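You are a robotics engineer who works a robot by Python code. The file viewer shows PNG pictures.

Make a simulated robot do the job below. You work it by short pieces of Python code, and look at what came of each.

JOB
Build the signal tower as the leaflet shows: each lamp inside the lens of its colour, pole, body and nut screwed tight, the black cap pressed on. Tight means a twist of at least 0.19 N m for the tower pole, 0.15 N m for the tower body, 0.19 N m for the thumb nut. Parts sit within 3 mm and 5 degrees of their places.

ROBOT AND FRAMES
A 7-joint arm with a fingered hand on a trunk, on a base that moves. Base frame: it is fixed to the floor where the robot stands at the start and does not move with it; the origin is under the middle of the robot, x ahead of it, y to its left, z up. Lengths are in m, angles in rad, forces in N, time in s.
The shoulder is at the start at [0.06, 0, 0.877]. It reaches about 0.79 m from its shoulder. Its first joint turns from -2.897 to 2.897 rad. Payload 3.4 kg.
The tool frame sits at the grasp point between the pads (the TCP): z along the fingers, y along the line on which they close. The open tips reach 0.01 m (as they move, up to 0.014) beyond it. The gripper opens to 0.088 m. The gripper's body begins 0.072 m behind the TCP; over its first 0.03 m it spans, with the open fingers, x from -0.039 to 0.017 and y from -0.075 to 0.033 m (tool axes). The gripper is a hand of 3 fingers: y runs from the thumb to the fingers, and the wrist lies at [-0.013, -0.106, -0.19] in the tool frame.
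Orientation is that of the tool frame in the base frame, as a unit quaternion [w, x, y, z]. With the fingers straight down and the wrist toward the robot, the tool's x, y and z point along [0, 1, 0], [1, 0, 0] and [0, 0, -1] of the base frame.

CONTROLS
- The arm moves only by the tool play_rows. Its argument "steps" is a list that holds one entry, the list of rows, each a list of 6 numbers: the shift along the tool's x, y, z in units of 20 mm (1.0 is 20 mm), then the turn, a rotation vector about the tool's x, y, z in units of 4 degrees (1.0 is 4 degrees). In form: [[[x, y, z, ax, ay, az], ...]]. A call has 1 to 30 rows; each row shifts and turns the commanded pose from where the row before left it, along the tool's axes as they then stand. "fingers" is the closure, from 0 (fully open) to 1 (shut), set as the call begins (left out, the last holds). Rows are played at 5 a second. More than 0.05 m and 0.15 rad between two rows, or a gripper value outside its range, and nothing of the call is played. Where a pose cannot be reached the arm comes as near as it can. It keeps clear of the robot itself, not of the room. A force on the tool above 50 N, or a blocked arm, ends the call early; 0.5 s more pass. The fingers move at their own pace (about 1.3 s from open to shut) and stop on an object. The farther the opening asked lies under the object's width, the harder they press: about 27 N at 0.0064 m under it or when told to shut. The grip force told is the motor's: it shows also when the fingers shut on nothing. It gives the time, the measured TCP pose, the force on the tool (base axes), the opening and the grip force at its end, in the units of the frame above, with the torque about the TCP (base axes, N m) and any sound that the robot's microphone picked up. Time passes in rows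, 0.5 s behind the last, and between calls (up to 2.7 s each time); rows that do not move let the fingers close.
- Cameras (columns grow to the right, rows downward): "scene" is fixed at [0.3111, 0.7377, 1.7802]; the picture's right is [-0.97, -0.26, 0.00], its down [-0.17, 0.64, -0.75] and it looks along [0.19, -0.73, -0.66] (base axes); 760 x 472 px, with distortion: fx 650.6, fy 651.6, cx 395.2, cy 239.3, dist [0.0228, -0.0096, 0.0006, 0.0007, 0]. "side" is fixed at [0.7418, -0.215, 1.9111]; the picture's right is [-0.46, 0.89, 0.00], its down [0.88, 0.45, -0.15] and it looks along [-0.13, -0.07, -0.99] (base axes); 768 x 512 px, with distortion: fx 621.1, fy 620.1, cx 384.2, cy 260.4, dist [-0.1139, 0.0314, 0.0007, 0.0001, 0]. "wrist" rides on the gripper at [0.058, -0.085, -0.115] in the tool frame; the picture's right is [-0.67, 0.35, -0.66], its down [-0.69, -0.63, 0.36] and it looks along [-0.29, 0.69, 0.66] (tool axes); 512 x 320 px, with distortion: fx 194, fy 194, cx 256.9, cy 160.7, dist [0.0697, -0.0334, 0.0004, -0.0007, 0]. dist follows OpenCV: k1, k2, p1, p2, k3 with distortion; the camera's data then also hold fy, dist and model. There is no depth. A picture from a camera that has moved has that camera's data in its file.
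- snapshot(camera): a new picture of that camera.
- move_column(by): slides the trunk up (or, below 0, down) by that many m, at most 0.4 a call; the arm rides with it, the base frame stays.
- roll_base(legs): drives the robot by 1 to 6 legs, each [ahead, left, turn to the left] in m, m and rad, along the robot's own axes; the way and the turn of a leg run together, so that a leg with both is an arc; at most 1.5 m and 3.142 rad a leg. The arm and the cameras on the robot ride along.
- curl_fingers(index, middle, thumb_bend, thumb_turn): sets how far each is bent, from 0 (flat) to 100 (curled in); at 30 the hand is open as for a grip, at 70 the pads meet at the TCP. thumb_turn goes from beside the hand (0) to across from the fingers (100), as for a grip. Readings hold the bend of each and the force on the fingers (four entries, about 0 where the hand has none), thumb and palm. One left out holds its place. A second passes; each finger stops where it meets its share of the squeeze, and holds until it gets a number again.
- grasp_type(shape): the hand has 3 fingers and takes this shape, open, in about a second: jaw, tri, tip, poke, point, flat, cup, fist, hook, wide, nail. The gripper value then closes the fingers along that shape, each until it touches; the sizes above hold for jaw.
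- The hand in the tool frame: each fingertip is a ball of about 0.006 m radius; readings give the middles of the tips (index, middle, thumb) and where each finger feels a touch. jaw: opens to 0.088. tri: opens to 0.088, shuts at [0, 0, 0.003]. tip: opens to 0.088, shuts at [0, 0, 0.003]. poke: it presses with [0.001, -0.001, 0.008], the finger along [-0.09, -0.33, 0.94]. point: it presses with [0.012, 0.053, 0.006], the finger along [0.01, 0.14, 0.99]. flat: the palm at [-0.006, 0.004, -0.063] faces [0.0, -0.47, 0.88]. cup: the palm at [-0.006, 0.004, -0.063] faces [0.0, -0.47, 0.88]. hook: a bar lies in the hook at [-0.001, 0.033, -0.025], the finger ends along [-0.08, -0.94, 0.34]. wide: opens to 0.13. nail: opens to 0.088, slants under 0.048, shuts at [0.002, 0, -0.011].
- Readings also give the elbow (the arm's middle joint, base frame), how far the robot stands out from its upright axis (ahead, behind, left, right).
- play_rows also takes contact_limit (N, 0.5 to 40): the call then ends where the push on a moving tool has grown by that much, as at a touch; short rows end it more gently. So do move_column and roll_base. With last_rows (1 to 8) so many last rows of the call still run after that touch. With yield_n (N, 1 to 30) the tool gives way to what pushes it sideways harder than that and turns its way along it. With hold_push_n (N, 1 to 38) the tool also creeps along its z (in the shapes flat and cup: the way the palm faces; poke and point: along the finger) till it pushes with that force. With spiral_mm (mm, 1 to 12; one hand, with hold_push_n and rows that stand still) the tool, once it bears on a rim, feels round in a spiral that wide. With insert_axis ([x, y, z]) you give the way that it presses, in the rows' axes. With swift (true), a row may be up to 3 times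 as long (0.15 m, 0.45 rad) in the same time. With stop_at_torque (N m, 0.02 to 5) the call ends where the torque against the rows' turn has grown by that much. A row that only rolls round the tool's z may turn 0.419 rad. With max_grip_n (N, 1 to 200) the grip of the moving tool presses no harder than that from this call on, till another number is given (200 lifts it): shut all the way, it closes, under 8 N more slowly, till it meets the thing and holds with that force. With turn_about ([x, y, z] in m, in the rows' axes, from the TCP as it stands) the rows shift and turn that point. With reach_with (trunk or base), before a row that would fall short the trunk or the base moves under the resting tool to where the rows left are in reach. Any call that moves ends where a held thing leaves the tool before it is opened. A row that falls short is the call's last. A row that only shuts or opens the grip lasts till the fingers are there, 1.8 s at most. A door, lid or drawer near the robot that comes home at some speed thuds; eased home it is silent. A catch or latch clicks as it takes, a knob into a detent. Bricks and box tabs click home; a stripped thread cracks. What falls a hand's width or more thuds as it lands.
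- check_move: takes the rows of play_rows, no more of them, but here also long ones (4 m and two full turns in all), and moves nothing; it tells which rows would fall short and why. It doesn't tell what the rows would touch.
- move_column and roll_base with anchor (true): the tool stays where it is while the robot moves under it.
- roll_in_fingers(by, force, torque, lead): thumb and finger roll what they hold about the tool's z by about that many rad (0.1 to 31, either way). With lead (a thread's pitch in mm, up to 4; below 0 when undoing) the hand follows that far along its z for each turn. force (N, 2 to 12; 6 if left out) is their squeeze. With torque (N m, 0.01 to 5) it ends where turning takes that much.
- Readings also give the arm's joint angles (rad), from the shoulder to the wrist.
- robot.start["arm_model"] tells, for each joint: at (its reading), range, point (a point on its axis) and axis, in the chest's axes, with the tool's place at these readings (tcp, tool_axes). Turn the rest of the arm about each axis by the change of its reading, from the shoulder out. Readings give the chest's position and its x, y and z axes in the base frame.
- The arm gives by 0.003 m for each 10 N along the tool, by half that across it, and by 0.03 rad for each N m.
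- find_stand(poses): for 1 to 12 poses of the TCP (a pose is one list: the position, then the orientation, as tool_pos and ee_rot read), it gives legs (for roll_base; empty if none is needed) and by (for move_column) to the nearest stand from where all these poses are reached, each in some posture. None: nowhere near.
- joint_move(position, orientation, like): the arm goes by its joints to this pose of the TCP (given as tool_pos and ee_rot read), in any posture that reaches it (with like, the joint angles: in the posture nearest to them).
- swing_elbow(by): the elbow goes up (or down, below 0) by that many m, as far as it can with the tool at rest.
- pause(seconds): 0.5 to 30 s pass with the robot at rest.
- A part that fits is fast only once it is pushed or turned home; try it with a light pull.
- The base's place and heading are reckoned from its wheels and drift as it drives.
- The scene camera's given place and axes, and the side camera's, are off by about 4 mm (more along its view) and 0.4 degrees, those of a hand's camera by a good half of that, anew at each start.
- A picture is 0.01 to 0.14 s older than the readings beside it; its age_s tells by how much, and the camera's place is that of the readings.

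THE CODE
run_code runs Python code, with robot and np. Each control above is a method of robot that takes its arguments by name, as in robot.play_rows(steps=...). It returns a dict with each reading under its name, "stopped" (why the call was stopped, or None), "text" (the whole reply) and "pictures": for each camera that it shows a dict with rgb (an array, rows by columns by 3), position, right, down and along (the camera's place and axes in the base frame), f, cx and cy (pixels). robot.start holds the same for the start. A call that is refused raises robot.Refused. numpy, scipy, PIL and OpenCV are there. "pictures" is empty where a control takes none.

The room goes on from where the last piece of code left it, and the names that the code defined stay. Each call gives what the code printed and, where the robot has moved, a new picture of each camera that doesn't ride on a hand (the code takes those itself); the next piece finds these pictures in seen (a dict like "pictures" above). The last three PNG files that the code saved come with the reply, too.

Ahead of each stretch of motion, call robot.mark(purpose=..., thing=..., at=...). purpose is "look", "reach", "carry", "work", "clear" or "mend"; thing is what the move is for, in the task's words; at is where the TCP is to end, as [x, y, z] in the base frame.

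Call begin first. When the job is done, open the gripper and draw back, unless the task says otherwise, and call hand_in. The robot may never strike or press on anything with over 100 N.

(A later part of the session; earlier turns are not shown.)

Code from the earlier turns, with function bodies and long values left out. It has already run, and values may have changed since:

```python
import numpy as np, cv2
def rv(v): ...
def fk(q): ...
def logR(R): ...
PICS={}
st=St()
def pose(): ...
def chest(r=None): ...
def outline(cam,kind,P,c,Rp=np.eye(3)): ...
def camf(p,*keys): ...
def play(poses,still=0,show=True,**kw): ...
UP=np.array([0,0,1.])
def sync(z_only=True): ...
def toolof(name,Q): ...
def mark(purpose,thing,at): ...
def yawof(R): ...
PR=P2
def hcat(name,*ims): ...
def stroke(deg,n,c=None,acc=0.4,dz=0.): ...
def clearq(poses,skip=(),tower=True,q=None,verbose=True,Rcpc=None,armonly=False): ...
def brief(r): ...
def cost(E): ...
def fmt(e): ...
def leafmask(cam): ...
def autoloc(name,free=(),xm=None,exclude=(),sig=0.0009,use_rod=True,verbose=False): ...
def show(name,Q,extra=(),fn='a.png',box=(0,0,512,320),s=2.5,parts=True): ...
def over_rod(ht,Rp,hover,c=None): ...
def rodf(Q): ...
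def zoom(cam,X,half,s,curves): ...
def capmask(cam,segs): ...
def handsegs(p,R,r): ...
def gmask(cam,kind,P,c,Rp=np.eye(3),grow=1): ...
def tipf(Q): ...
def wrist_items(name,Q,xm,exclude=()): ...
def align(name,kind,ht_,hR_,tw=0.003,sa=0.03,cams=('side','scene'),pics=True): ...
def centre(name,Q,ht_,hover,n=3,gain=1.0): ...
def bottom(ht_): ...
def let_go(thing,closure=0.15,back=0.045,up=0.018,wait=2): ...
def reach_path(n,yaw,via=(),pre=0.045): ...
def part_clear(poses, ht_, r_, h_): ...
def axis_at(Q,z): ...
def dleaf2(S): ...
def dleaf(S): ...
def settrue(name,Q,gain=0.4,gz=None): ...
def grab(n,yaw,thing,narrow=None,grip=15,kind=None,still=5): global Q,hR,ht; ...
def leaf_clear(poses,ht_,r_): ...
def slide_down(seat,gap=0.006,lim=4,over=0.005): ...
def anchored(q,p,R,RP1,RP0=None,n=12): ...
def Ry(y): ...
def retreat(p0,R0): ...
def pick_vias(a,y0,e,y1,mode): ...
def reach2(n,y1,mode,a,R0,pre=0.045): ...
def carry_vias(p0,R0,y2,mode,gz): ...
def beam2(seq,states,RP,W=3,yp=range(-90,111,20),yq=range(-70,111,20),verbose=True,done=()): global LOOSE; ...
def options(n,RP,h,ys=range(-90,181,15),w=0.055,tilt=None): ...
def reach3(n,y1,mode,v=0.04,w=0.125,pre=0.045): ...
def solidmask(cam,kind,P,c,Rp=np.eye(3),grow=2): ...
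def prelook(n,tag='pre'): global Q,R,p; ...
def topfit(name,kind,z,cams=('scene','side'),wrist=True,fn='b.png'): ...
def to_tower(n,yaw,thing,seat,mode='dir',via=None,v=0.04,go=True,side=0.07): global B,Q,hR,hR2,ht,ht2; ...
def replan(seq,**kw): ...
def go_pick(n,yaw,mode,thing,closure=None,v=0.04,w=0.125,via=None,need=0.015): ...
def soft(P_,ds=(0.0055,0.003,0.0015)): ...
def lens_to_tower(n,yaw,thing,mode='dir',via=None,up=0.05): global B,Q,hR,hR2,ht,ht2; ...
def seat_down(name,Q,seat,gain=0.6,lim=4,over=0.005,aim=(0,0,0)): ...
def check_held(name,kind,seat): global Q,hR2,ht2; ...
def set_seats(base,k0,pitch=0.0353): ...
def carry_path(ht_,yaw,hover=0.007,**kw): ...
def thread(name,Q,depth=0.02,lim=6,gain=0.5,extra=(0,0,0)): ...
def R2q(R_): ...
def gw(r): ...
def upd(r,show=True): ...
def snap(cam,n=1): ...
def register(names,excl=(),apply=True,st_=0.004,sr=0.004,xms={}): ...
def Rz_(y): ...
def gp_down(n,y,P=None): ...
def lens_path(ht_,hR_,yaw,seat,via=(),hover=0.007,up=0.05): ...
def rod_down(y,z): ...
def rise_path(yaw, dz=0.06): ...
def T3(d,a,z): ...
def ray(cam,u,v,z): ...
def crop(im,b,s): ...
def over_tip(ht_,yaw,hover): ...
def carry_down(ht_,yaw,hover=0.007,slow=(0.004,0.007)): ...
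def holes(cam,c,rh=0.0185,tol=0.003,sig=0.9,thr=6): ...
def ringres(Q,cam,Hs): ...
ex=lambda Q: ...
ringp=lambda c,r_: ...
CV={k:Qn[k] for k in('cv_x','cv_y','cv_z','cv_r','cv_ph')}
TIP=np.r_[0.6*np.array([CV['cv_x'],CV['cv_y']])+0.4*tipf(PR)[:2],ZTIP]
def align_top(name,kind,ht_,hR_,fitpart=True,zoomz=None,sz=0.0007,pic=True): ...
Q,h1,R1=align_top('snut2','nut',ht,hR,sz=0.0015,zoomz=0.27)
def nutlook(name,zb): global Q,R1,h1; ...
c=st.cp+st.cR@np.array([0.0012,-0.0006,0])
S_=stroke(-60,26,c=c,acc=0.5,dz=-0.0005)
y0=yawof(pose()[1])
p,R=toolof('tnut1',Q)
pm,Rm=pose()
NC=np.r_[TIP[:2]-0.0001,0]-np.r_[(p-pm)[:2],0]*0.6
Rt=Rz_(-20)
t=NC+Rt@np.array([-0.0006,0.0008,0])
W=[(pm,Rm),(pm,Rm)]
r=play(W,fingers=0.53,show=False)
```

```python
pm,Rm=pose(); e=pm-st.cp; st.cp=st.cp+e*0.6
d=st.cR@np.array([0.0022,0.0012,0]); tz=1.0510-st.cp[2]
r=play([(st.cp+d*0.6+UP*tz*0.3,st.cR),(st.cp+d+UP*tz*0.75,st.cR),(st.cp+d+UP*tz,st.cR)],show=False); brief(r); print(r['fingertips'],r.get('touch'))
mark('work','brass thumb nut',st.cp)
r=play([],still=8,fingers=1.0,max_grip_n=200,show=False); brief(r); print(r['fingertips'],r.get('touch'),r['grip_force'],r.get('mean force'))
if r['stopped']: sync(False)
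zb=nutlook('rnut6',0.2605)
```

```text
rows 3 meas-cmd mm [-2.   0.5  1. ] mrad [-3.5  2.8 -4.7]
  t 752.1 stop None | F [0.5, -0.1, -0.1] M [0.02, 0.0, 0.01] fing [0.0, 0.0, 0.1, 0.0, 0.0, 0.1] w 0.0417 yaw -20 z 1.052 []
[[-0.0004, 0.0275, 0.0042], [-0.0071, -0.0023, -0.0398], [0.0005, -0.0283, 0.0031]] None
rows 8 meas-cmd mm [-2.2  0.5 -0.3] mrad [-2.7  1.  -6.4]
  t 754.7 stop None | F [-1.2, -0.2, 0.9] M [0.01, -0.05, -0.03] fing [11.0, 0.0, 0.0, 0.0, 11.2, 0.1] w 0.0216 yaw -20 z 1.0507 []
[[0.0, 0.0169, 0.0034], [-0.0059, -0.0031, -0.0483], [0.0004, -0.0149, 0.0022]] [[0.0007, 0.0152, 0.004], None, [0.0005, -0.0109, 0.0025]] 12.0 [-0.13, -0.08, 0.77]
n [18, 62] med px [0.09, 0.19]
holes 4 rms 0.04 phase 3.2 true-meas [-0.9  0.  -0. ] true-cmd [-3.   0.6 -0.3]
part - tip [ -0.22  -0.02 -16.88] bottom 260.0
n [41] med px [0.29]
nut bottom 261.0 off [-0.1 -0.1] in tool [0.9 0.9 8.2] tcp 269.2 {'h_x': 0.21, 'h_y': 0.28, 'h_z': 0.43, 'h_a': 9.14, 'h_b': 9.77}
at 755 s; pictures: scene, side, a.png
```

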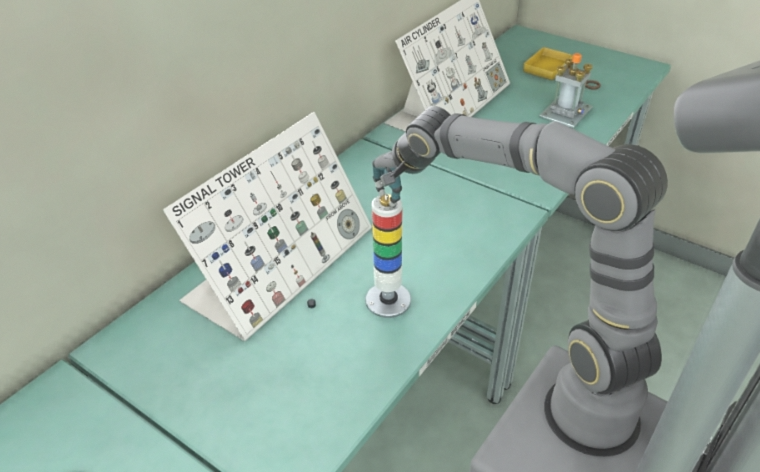

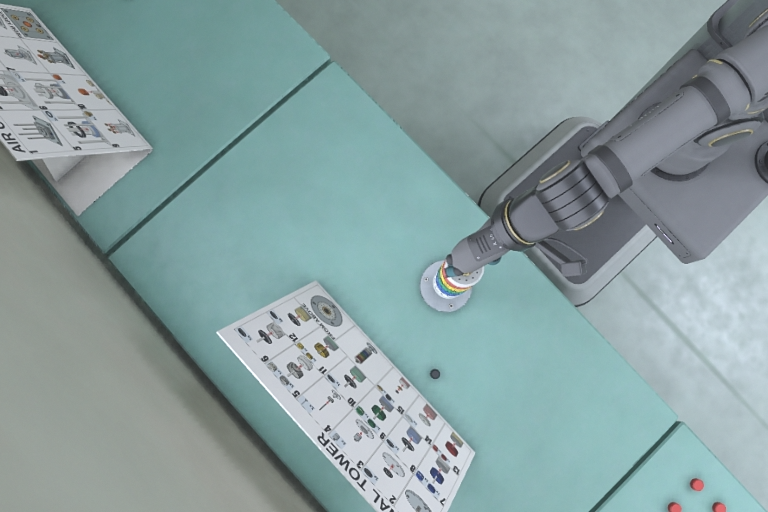

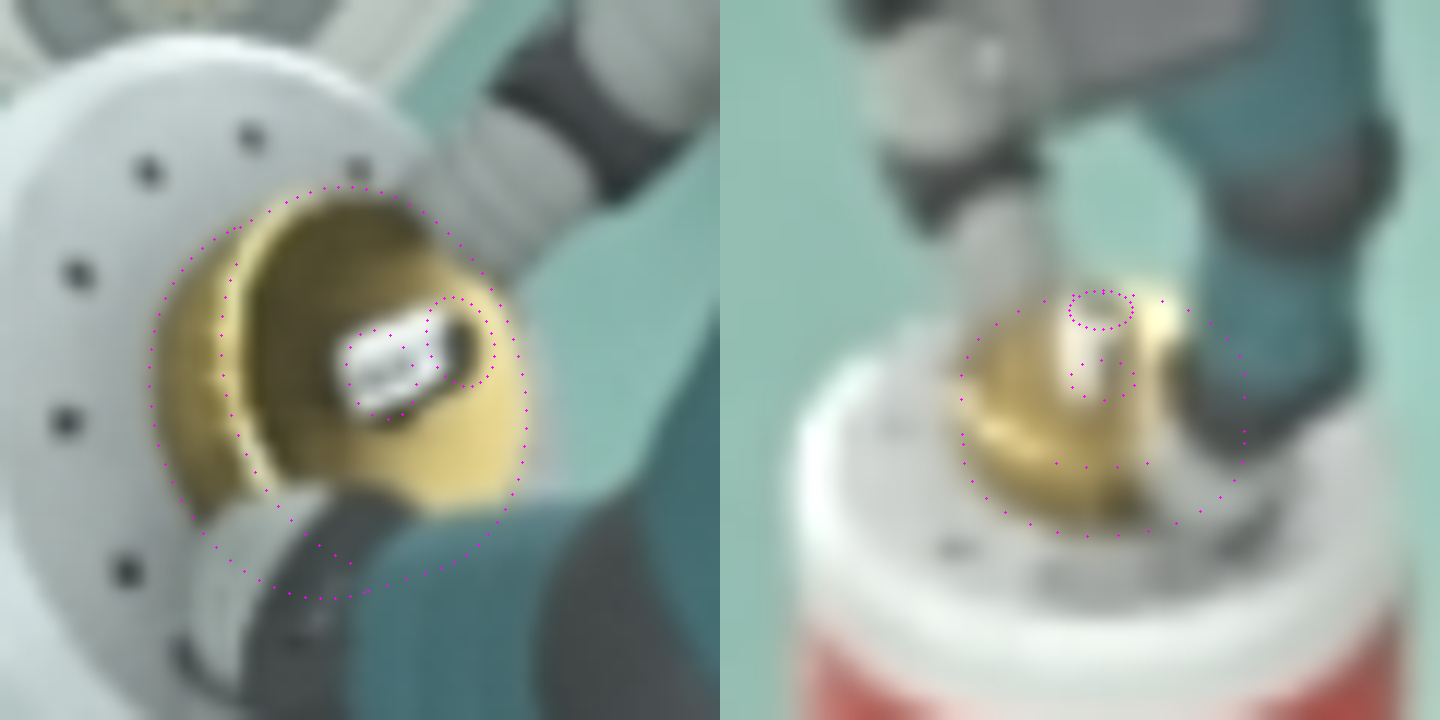

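```python
c=st.cp+st.cR@np.array([0.0003,0.001,0])
def axis_torque(r,nt):
    p,R=pose(); F=np.array(r.get('mean force') or r['contact_force']); M=np.array(r['moment']); a=R@np.array([nt[0],nt[1],0]); return M[2]-np.cross(a,F)[2], R.T@F
y0=yawof(pose()[1])
r=play(stroke(-22,10,c=c,acc=0.5,dz=-0.0014),still=2,show=False); brief(r); print(r['fingertips'],r.get('touch'),r['grip_force'],r.get('mean force'),'turned %.1f'%(y0-yawof(pose()[1])))
if r['stopped']: sync(False)
print(axis_torque(r,(0.0005,0.001)))
zb=nutlook('tnut2',0.2605)
```

```text
rows 12 meas-cmd mm [-2.3  0.2  0.7] mrad [0.5 6.3 1.4]
  t 757.5 stop None | F [-0.4, -0.5, 4.7] M [-0.02, -0.02, 0.22] fing [28.4, 0.0, 0.1, 0.1, 28.5, 0.0] w 0.0182 yaw -42 z 1.0503 []
[[0.0, 0.0161, 0.0028], [-0.0074, -0.0022, -0.0504], [-0.001, -0.0152, 0.0015]] [[0.0008, 0.0131, 0.0022], None, [-0.0006, -0.0114, 0.0037]] 26.6 [-0.55, -0.26, 4.53] turned 21.6
(np.float64(0.2205925470559169), array([-0.6318, -0.0455, -4.5266]))
n [20, 62] med px [0.14, 0.27]
holes 3 rms 0.07 phase 2.5 true-meas [-0.8 -0.   0.5] true-cmd [-3.1  0.2  1.2]
part - tip [  0.12   0.44 -16.27] bottom 260.7
n [46] med px [0.27]
nut bottom 260.6 off [-0.1 -0. ] in tool [1.1 0.4 8.7] tcp 269.3 {'h_x': 0.17, 'h_y': 0.29, 'h_z': 0.41, 'h_a': 9.07, 'h_b': 9.54}
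at 758 s; pictures: scene, side, a.png
```

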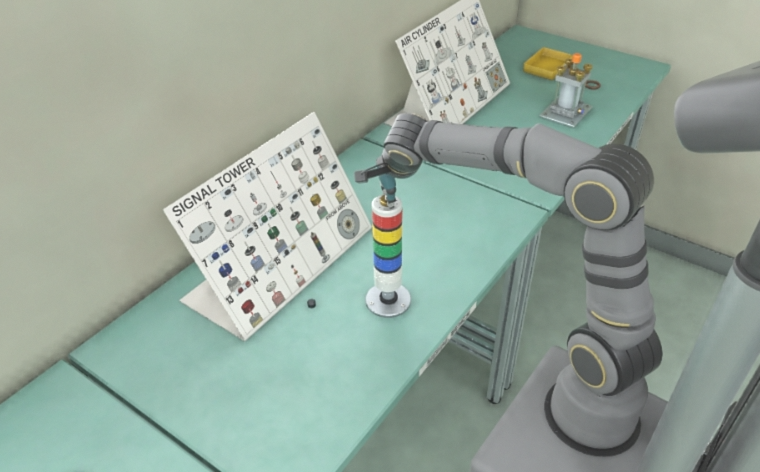

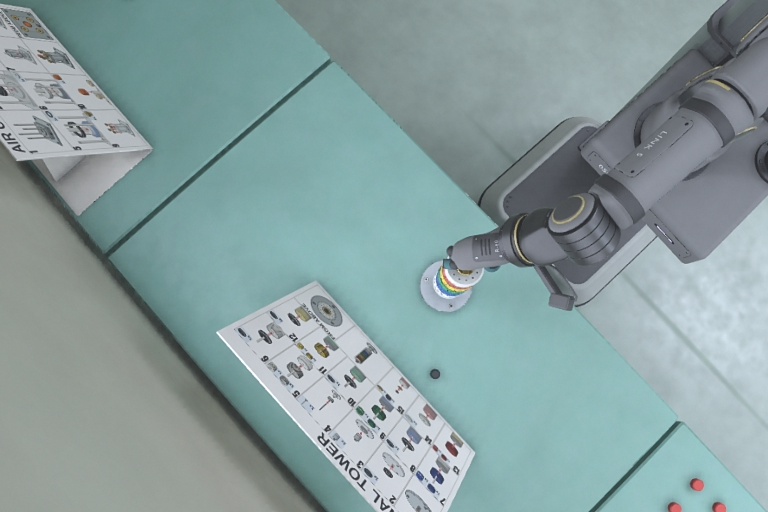

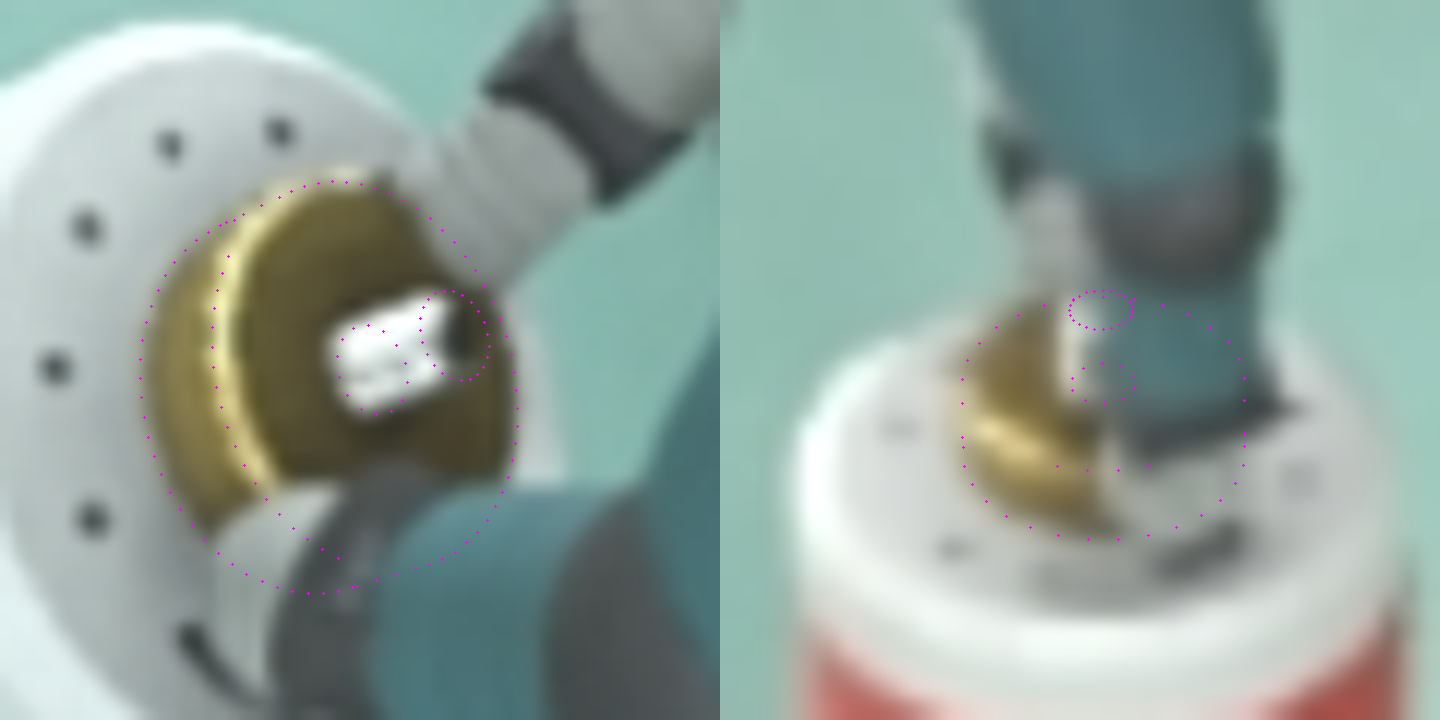

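```python
y0=yawof(pose()[1])
r=play(stroke(-10,5,c=c,acc=0.5,dz=0.0),still=2,show=False); brief(r); print(r['fingertips'],r.get('touch'),r['grip_force'],r.get('mean force'),'turned %.1f'%(y0-yawof(pose()[1])))
if r['stopped']: sync(False)
print(axis_torque(r,(0.0005,0.001)))
zb=nutlook('tnut3',0.2605)
```

```text
rows 7 meas-cmd mm [-6.4  0.2  1.2] mrad [-2.6  3.6 -7.8]
  t 759.1 stop None | F [-6.1, 1.4, 4.2] M [0.02, 0.03, 0.0] fing [24.5, 0.0, 0.1, 0.1, 28.1, 0.1] w 0.0166 yaw -52 z 1.0508 []
[[0.0001, 0.0128, 0.0022], [-0.0074, -0.0022, -0.0504], [-0.001, -0.0131, 0.0022]] [[0.0013, 0.0134, 0.0028], None, [0.0, -0.012, 0.0032]] 27.0 [-5.43, 0.62, 4.52] turned 10.5
(np.float64(0.0038708311081223955), array([-5.007 , -2.2279, -4.5018]))
n [17, 61] med px [0.13, 0.26]
holes 3 rms 0.04 phase 1.2 true-meas [ 1.2 -0.9 -0.5] true-cmd [-5.2 -0.7  0.7]
part - tip [  1.4   -0.24 -16.35] bottom 260.6
n [47] med px [0.25]
nut bottom 260.8 off [-0.2 -0. ] in tool [ 3.2 -0.   8. ] tcp 268.8 {'h_x': 0.17, 'h_y': 0.29, 'h_z': 0.41, 'h_a': 9.26, 'h_b': 9.39}
at 759 s; pictures: scene, side, a.png
```

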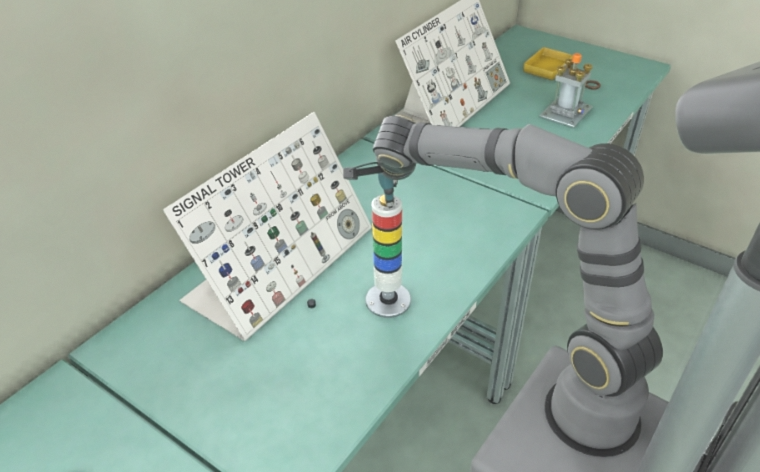

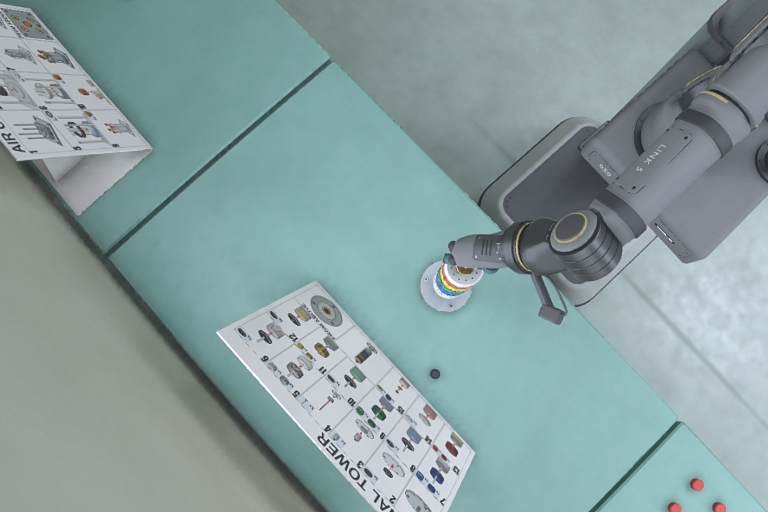

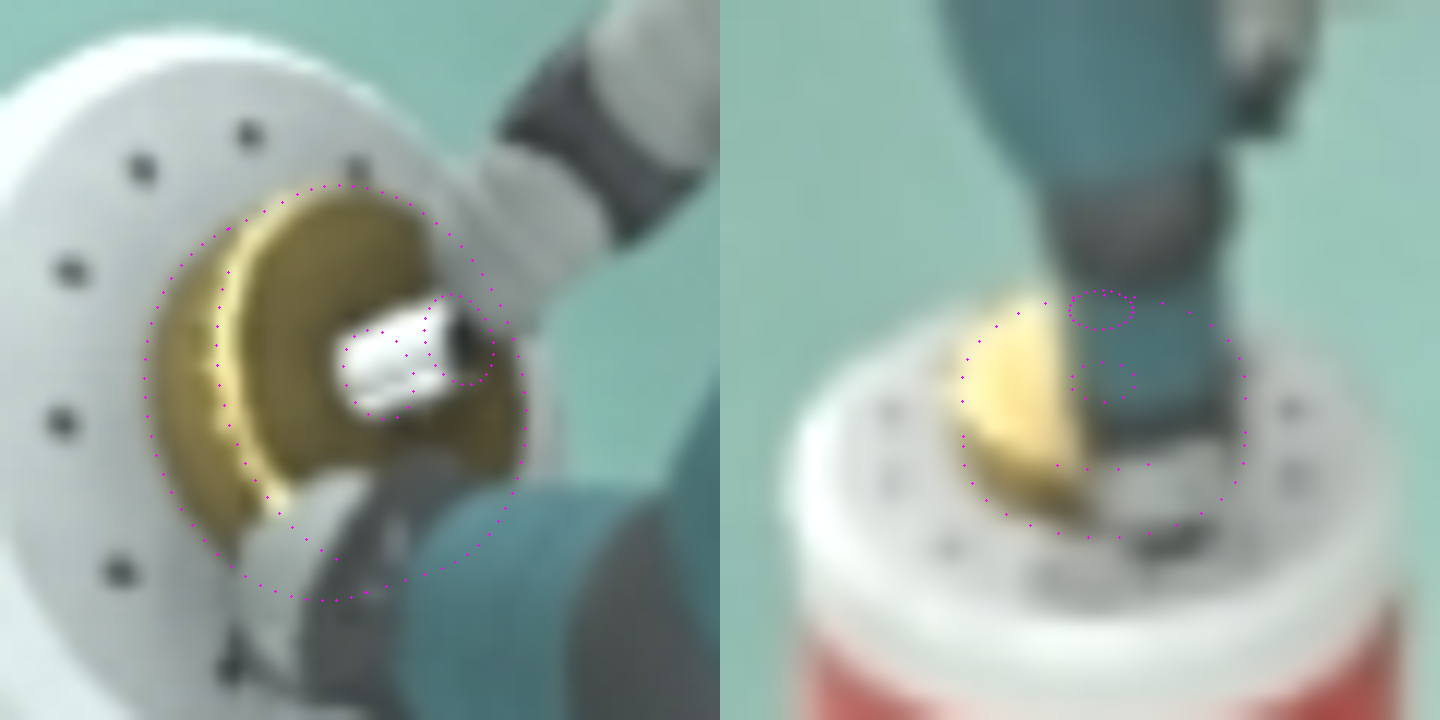

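```python
print(st.raw['text'])
for nm in ('rnut6','tnut2','tnut3'):
    r_=PICS[nm]['r']; print(nm,r_['tool_pos'],np.round(PICS[nm]['cp'],4),r_['joint angles'],r_['bend'],r_['chest position'])
    Rc,pc=chest(r_); print('   fk',np.round(Rc@fk(np.array(r_['joint angles']))[0]+pc,4))
cs=[camf(PICS[nm]['scene'],'scene')(PR) for nm in ('rnut5','tnut2','tnut3')]
hcat('a.png',*[zoom(c_,axis_at(PR,0.14),70,4,[outline(c_,'lens',PR,axis_at(PR,z_),np.eye(3)) for z_ in (0.078,0.221)]) for c_ in cs])
```

```text
time_s: 759.1
tool_pos: [0.5809, -0.1595, 1.0508]
ee_rot: [0.001, 0.988, 0.154, -0.002]
contact_force: [-6.1, 1.4, 4.2]
mean force: [-5.43, 0.62, 4.52]
moment: [0.02, 0.03, 0.0]
grip_width: 0.0166
grip_force: 27.0
shape: tip
bend: [64.0, 100.0, 62.0, 100.0]
finger forces: [24.5, 0.0, 0.1, 0.1, 28.1, 0.1]
fingertips: [[0.0001, 0.0128, 0.0022], [-0.0074, -0.0022, -0.0504], [-0.001, -0.0131, 0.0022]]
touch: [[0.0013, 0.0134, 0.0028], -, [0.0, -0.012, 0.0032]]
joint angles: [0.302, 0.195, 0.321, 1.648, -0.684, 0.988, 1.194]
elbow: [0.2494, 0.0387, 1.2894]
joints allow a turn about the tool's z of: [1.222, -2.618]
trunk travel left (down, up): [-0.512, 0.078]
robot x, y, heading: [0.1206, 0.1021, -0.36]
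stands out: [0.559, 0.259, 0.26, 0.281]
chest position: [0.1198, 0.1031, 1.0384]
chest axes: [[0.9359, -0.3522, 0.0014], [0.3522, 0.9359, -0.0004], [-0.0012, 0.0008, 1.0]]
rnut6 [0.5818, -0.1682, 1.0507] [ 0.584  -0.1687  1.051 ] [0.517, 0.101, 0.379, 1.756, -0.25, 0.667, 0.335] [59.0, 100.0, 62.0, 100.0] [0.1182, 0.0965, 1.0378]
   fk [ 0.581  -0.1683  1.0516]
tnut2 [0.5819, -0.1682, 1.0503] [ 0.5842 -0.1684  1.0496] [0.365, 0.152, 0.339, 1.698, -0.592, 0.859, 0.967] [61.0, 100.0, 61.0, 100.0] [0.118, 0.0966, 1.0378]
   fk [ 0.5816 -0.1673  1.0505]
tnut3 [0.5779, -0.1681, 1.0508] [ 0.5843 -0.1683  1.0496] [0.302, 0.195, 0.321, 1.648, -0.684, 0.988, 1.194] [64.0, 100.0, 62.0, 100.0] [0.1173, 0.0954, 1.0384]
   fk [ 0.5795 -0.1695  1.0509]
at 759 s; pictures: a.png
```

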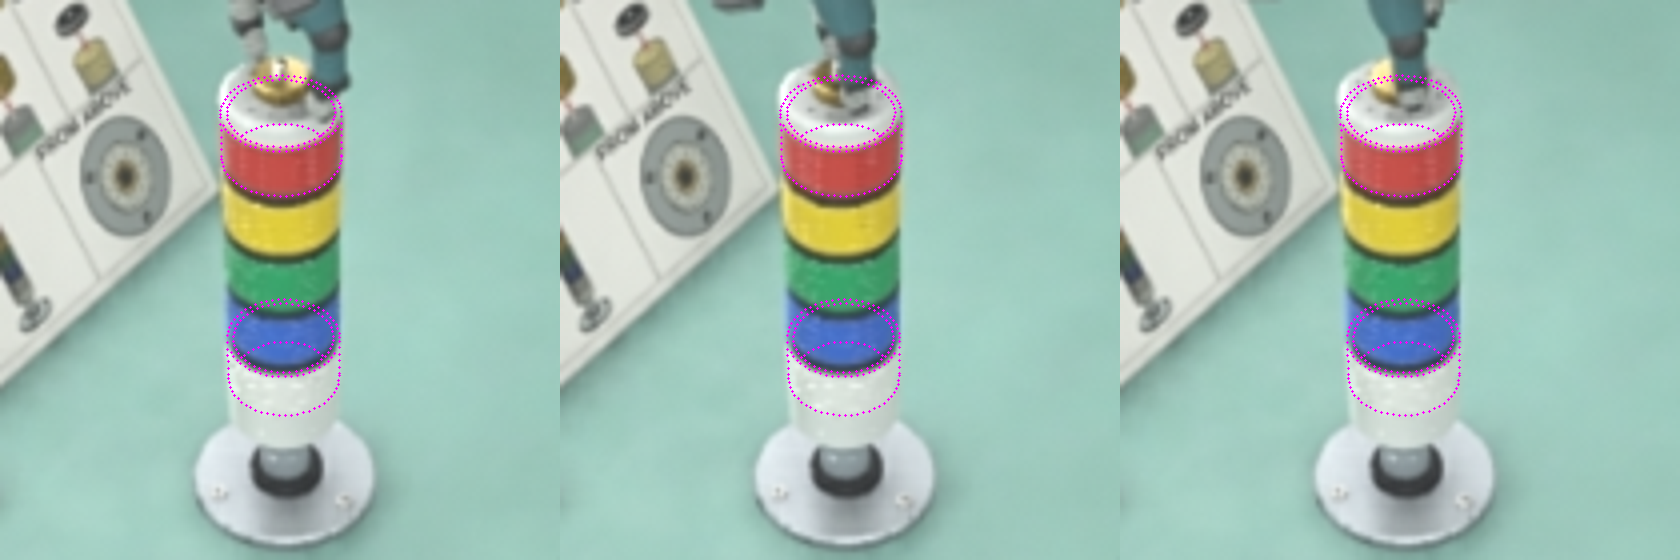

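```python
W=[(st.cp,st.cR)]
Rt=Rz_(-42); cc=st.cp+st.cR@np.array([0.0003,0.001,0])
for f_ in (0.2,0.55,0.85,1.0):
    Rz=rv(logR(Rt@st.cR.T)*f_); W.append((cc+Rz@(st.cp-cc)+UP*0.0012*min(1,2*f_),Rz@st.cR))
mark('mend','brass thumb nut',W[-1][0])
r=play(W,fingers=0.6,show=False); brief(r); print(r['fingertips'],r.get('touch'))
if r['stopped']: sync(False)
CV['cv_ph']=np.radians(2.)
zb=nutlook('rnut7',0.2605)
```

```text
rows 5 meas-cmd mm [-2.3 -0.5 -0.5] mrad [ 1.9  8.7 -5. ]
  t 762.5 stop None | F [0.5, 0.9, 1.5] M [-0.06, -0.03, 0.01] fing [1.4, 0.1, 0.1, 0.0, 0.1, 0.0] w 0.0333 yaw -42 z 1.0503 []
[[0.0001, 0.0239, 0.0037], [-0.0079, -0.003, -0.0394], [-0.0002, -0.0232, 0.0036]] [[0.001, 0.0253, 0.0101], None, None]
n [20, 62] med px [0.08, 0.28]
holes 3 rms 0.06 phase 1.7 true-meas [-1.1 -0.6 -0. ] true-cmd [-3.4 -1.1 -0.5]
part - tip [ -0.54  -0.13 -17.25] bottom 259.7
n [69] med px [0.27]
nut bottom 260.5 off [ 0.  -0.1] in tool [ 2.  -0.5  8.2] tcp 268.8 {'h_x': 0.15, 'h_y': 0.28, 'h_z': 0.38, 'h_a': 8.6, 'h_b': 9.26}
at 762 s; pictures: scene, side, a.png
```

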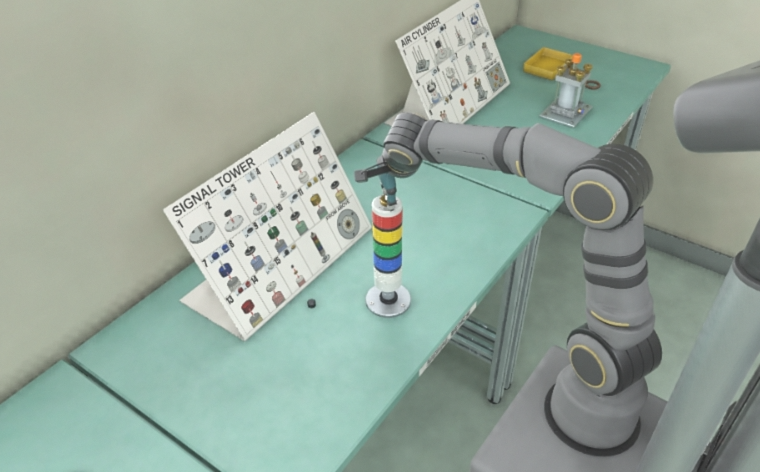

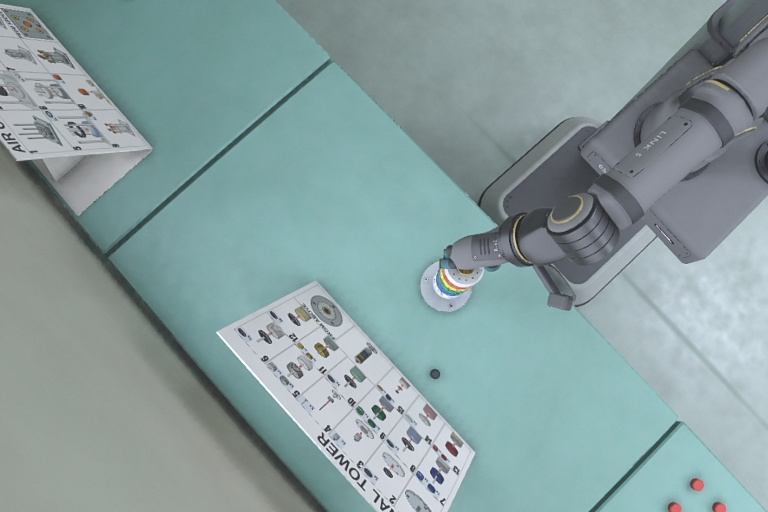

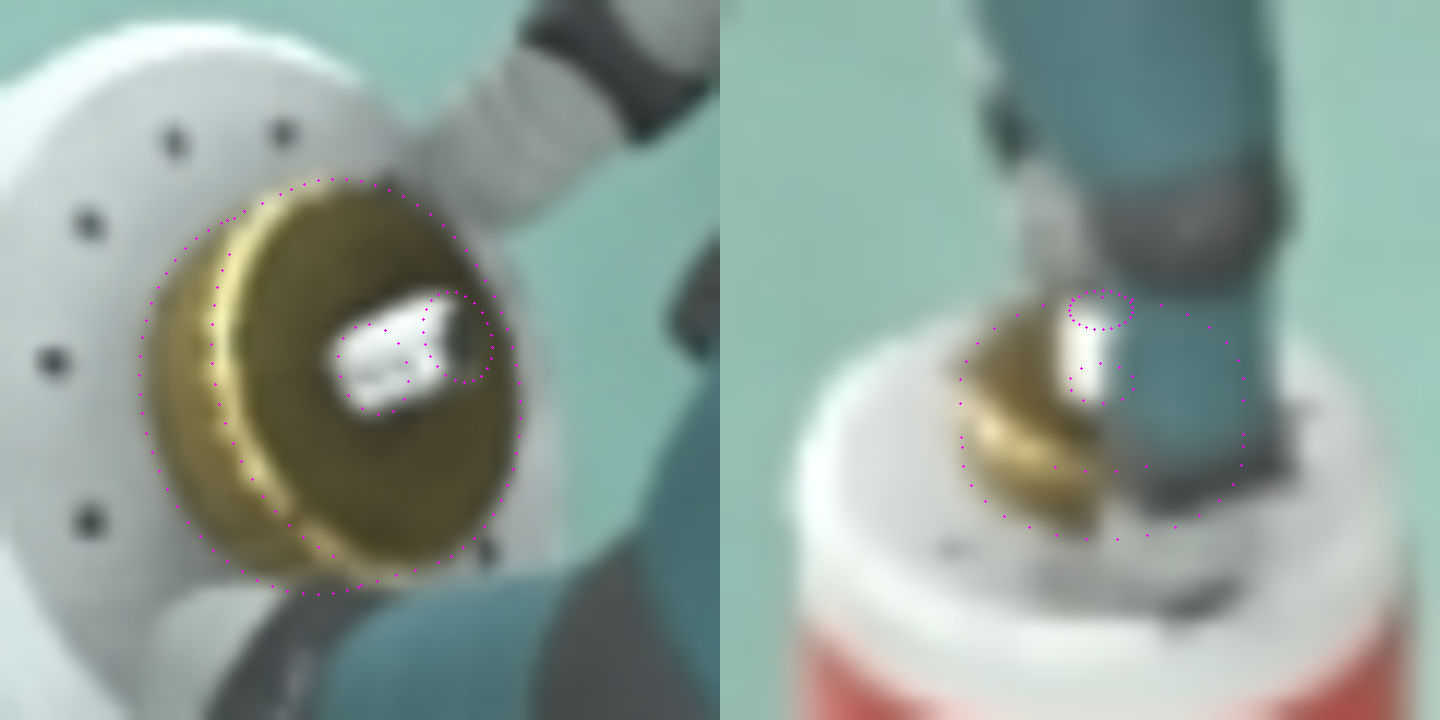

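```python
mark('work','brass thumb nut',st.cp)
d=st.cR@np.array([0.0012,0.0002,0])+UP*0.0003
r=play([(st.cp+d,st.cR)],still=1,show=False); brief(r)
r=play([],still=7,fingers=1.0,max_grip_n=200,show=False); brief(r); print(r['fingertips'],r.get('touch'),r['grip_force'],r.get('mean force'))
if not r['stopped']:
    c=st.cp+st.cR@np.array([0.0003,0.0,0]); y0=yawof(pose()[1])
    r=play(stroke(-20,22,c=c,acc=1.0,dz=-0.0005),stop_at_torque=0.26,show=False); brief(r); print(r['fingertips'],r.get('touch'),r['grip_force'],r.get('mean force'),'turned %.1f'%(y0-yawof(pose()[1])))
    print(axis_torque(r,(0.0005,0.0)))
if r['stopped']: sync(False)
zb=nutlook('tnut4',0.2605)
```

```text
rows 2 meas-cmd mm [-3.3  0.3  0.2] mrad [ 1.9  8.7 -5. ]
  t 763.5 stop None | F [0.1, 0.1, 0.9] M [-0.05, -0.01, -0.03] fing [0.5, 0.1, 0.0, 0.0, 0.0, 0.0] w 0.0363 yaw -42 z 1.0513 []
rows 7 meas-cmd mm [-4.1 -0.8  0.1] mrad [ 1.9  8.7 -2.6]
  t 764.8 stop stopped in row 3: the held thing left the tool; the commanded pose is now the measured one | F [-2.1, 0.7, 1.0] M [-0.01, 0.01, -0.05] fing [3.7, 0.0, 0.0, 0.1, 4.8, 0.1] w 0.0266 yaw -42 z 1.0512 []
[[0.001, 0.017, 0.0033], [-0.0082, -0.0035, -0.0428], [0.0001, -0.0174, 0.0019]] [[0.0021, 0.013, 0.0031], None, [0.0004, -0.0124, 0.002]] 8.9 [-0.16, 0.14, 1.31]
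n [20, 52] med px [0.27, 0.4]
holes 4 rms 1.05 phase 0.3 true-meas [-0.5  3.4  4.6] true-cmd [-0.5  3.4  4.6]
part - tip [  0.28   3.86 -11.78] bottom 265.1
n [46] med px [0.44]
nut bottom 262.1 off [-0.2  0. ] in tool [ 0.2  2.9 12.3] tcp 274.4 {'h_x': 0.19, 'h_y': 0.29, 'h_z': 0.47, 'h_a': 9.57, 'h_b': 9.59}
at 765 s; pictures: scene, side, a.png
```

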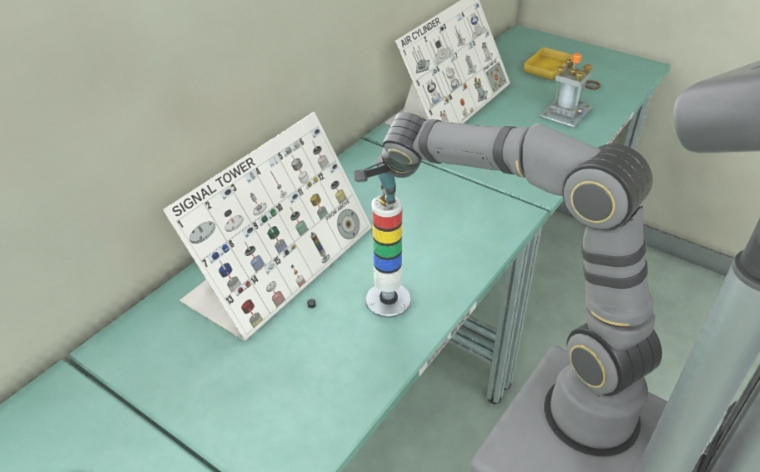

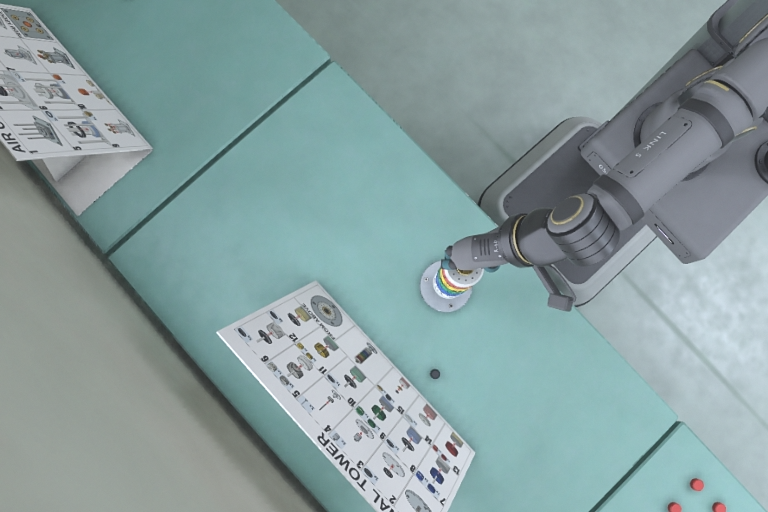

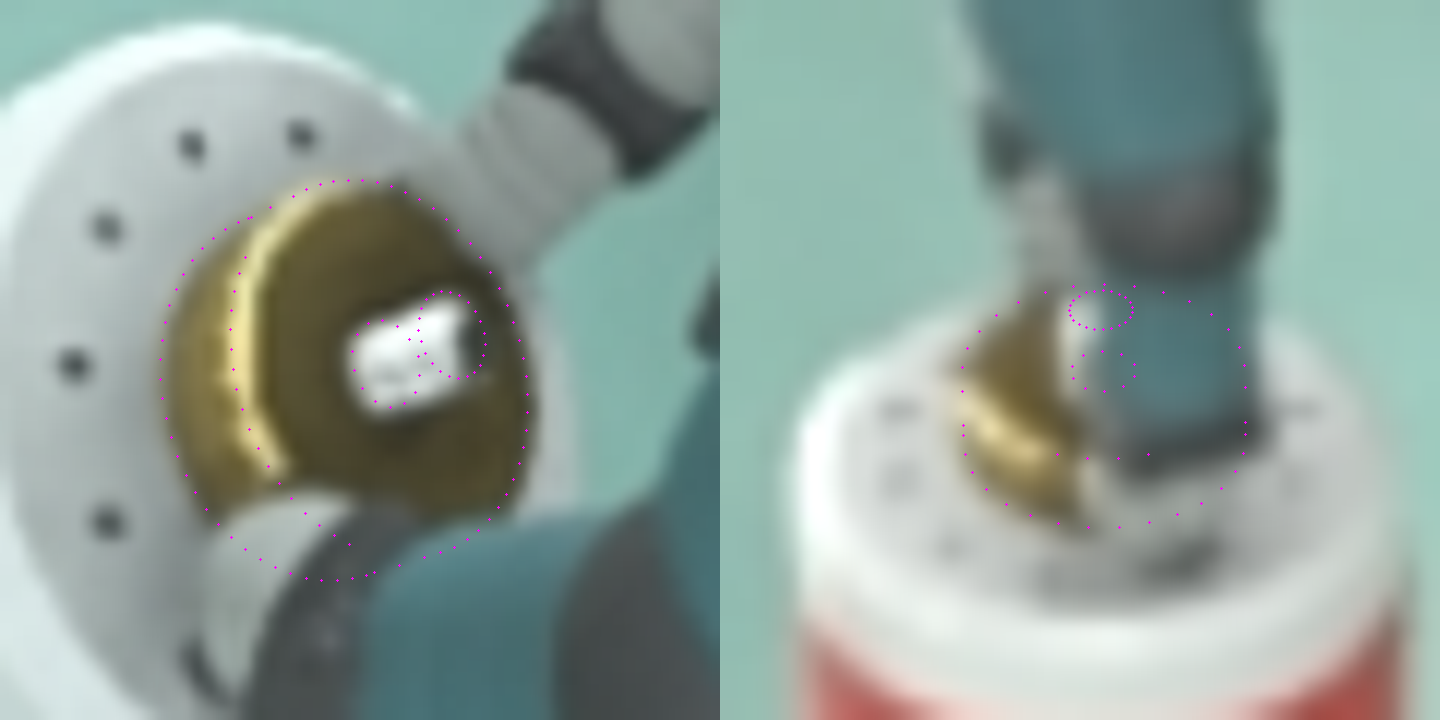

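```python
_holes0=holes
def holes(cam,c,**kw):
    H_=_holes0(cam,c,**kw)
    if len(H_)>2:
        H_=H_[H_[:,4]>0.45*np.median(H_[:,4])]
        ph=(np.degrees(H_[:,2])-np.degrees(CV['cv_ph'])+15)%30-15; H_=H_[(np.abs(ph-np.median(ph))<5)&(np.abs(H_[:,3]-np.median(H_[:,3]))<0.0016)]
    return H_
r=play([],still=5,fingers=1.0,max_grip_n=200,show=False); brief(r); print(r['fingertips'],r.get('touch'),r['grip_force'],r.get('mean force'))
if r['stopped']: sync(False)
zb=nutlook('rnut8',0.2605)
```

```text
rows 5 meas-cmd mm [-1.  -0.6  1.5] mrad [-2.  -0.5 -6.3]
  t 766.4 stop None | F [-3.2, -0.4, 0.8] M [0.0, 0.04, -0.13] fing [16.1, 0.1, 0.0, 0.0, 18.1, 0.0] w 0.0235 yaw -43 z 1.0527 []
[[0.0065, 0.0151, 0.0029], [-0.0084, -0.002, -0.0458], [0.0017, -0.0157, 0.0018]] [[0.0056, 0.0128, 0.0029], None, [0.0006, -0.0133, 0.002]] 21.4 [-1.46, 0.37, -0.13]
n [20, 61] med px [0.13, 0.26]
holes 3 rms 0.07 phase 1.1 true-meas [ 0.1  0.1 -1.1] true-cmd [-0.9 -0.5  0.4]
part - tip [  0.21   0.07 -17.38] bottom 259.5
n [39] med px [0.25]
nut bottom 260.8 off [-0.1 -0.1] in tool [ 2.3 -0.2  9.3] tcp 270.1 {'h_x': 0.19, 'h_y': 0.29, 'h_z': 0.43, 'h_a': 9.24, 'h_b': 9.57}
at 766 s; pictures: scene, side, a.png
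```

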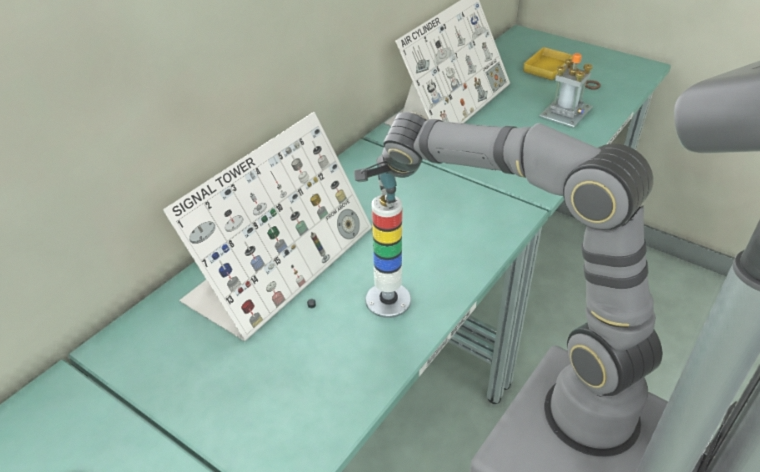

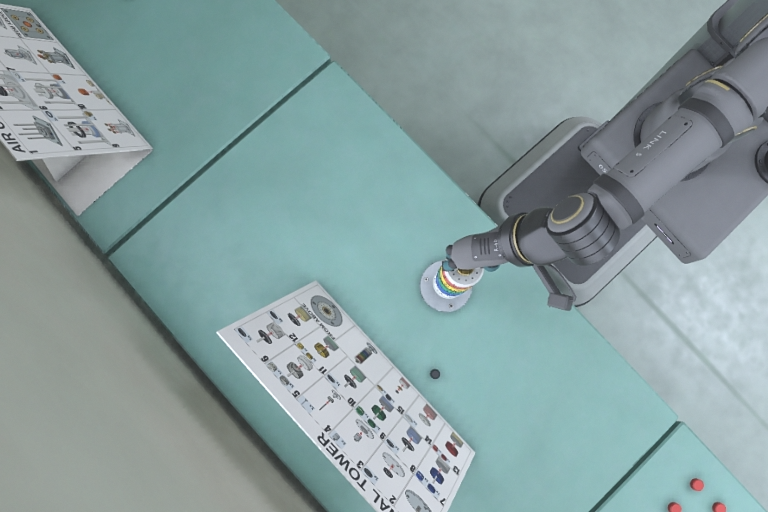

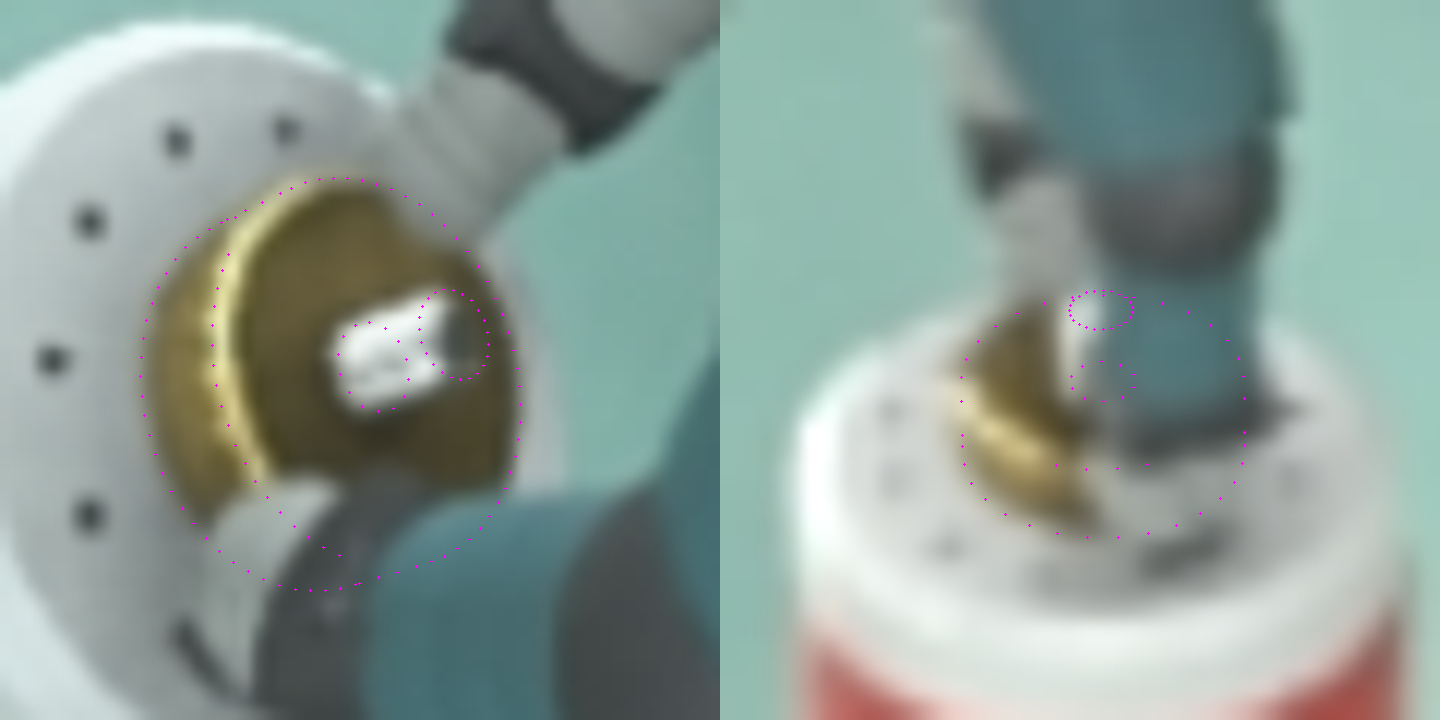

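```python
p,R=toolof('rnut8',Q); pm,Rm=pose()
NCm=np.r_[TIP[:2]-0.0001,0]+np.array([0.0007,0.0002,0])   # nut axis in the readings' frame, unloaded
Rt=Rz_(-28); t=NCm+Rt@np.array([-0.0008,0.0002,0]); t[2]=1.0518
W=[(st.cp,st.cR)]*2
for f_ in (0.15,0.45,0.75,0.93,1.0):
    W.append((st.cp+(t-st.cp)*f_,rv(logR(Rt@st.cR.T)*f_)@st.cR))
print(np.round((t-st.cp)*1e3,1))
mark('mend','brass thumb nut',t)
r=play(W,fingers=0.55,show=False); brief(r); print(r['fingertips'],r.get('touch'))
if r['stopped']: sync(False)
zb=nutlook('rnut9',0.2605)
```

```text
[1.3 0.2 0.6]
rows 7 meas-cmd mm [-0.3  1.7 -0.1] mrad [-0.   0.   0.5]
  t 769.2 stop None | F [0.2, 0.4, 0.1] M [0.01, -0.02, 0.01] fing [0.1, 0.0, 0.0, 0.0, 0.0, 0.0] w 0.0388 yaw -28 z 1.0517 []
[[-0.0003, 0.0255, 0.0047], [-0.0082, -0.0027, -0.0405], [0.0001, -0.0268, 0.0033]] None
n [19, 62] med px [0.09, 0.2]
holes 3 rms 0.06 phase 1.8 true-meas [-0.  -1.2 -0.6] true-cmd [-0.3  0.5 -0.7]
part - tip [  0.2   -0.62 -17.14] bottom 259.8
n [79] med px [0.32]
nut bottom 260.8 off [-0.4 -0. ] in tool [-0.2 -0.3  8.8] tcp 269.6 {'h_x': 0.13, 'h_y': 0.28, 'h_z': 0.36, 'h_a': 8.64, 'h_b': 9.34}
at 769 s; pictures: scene, side, a.png
```

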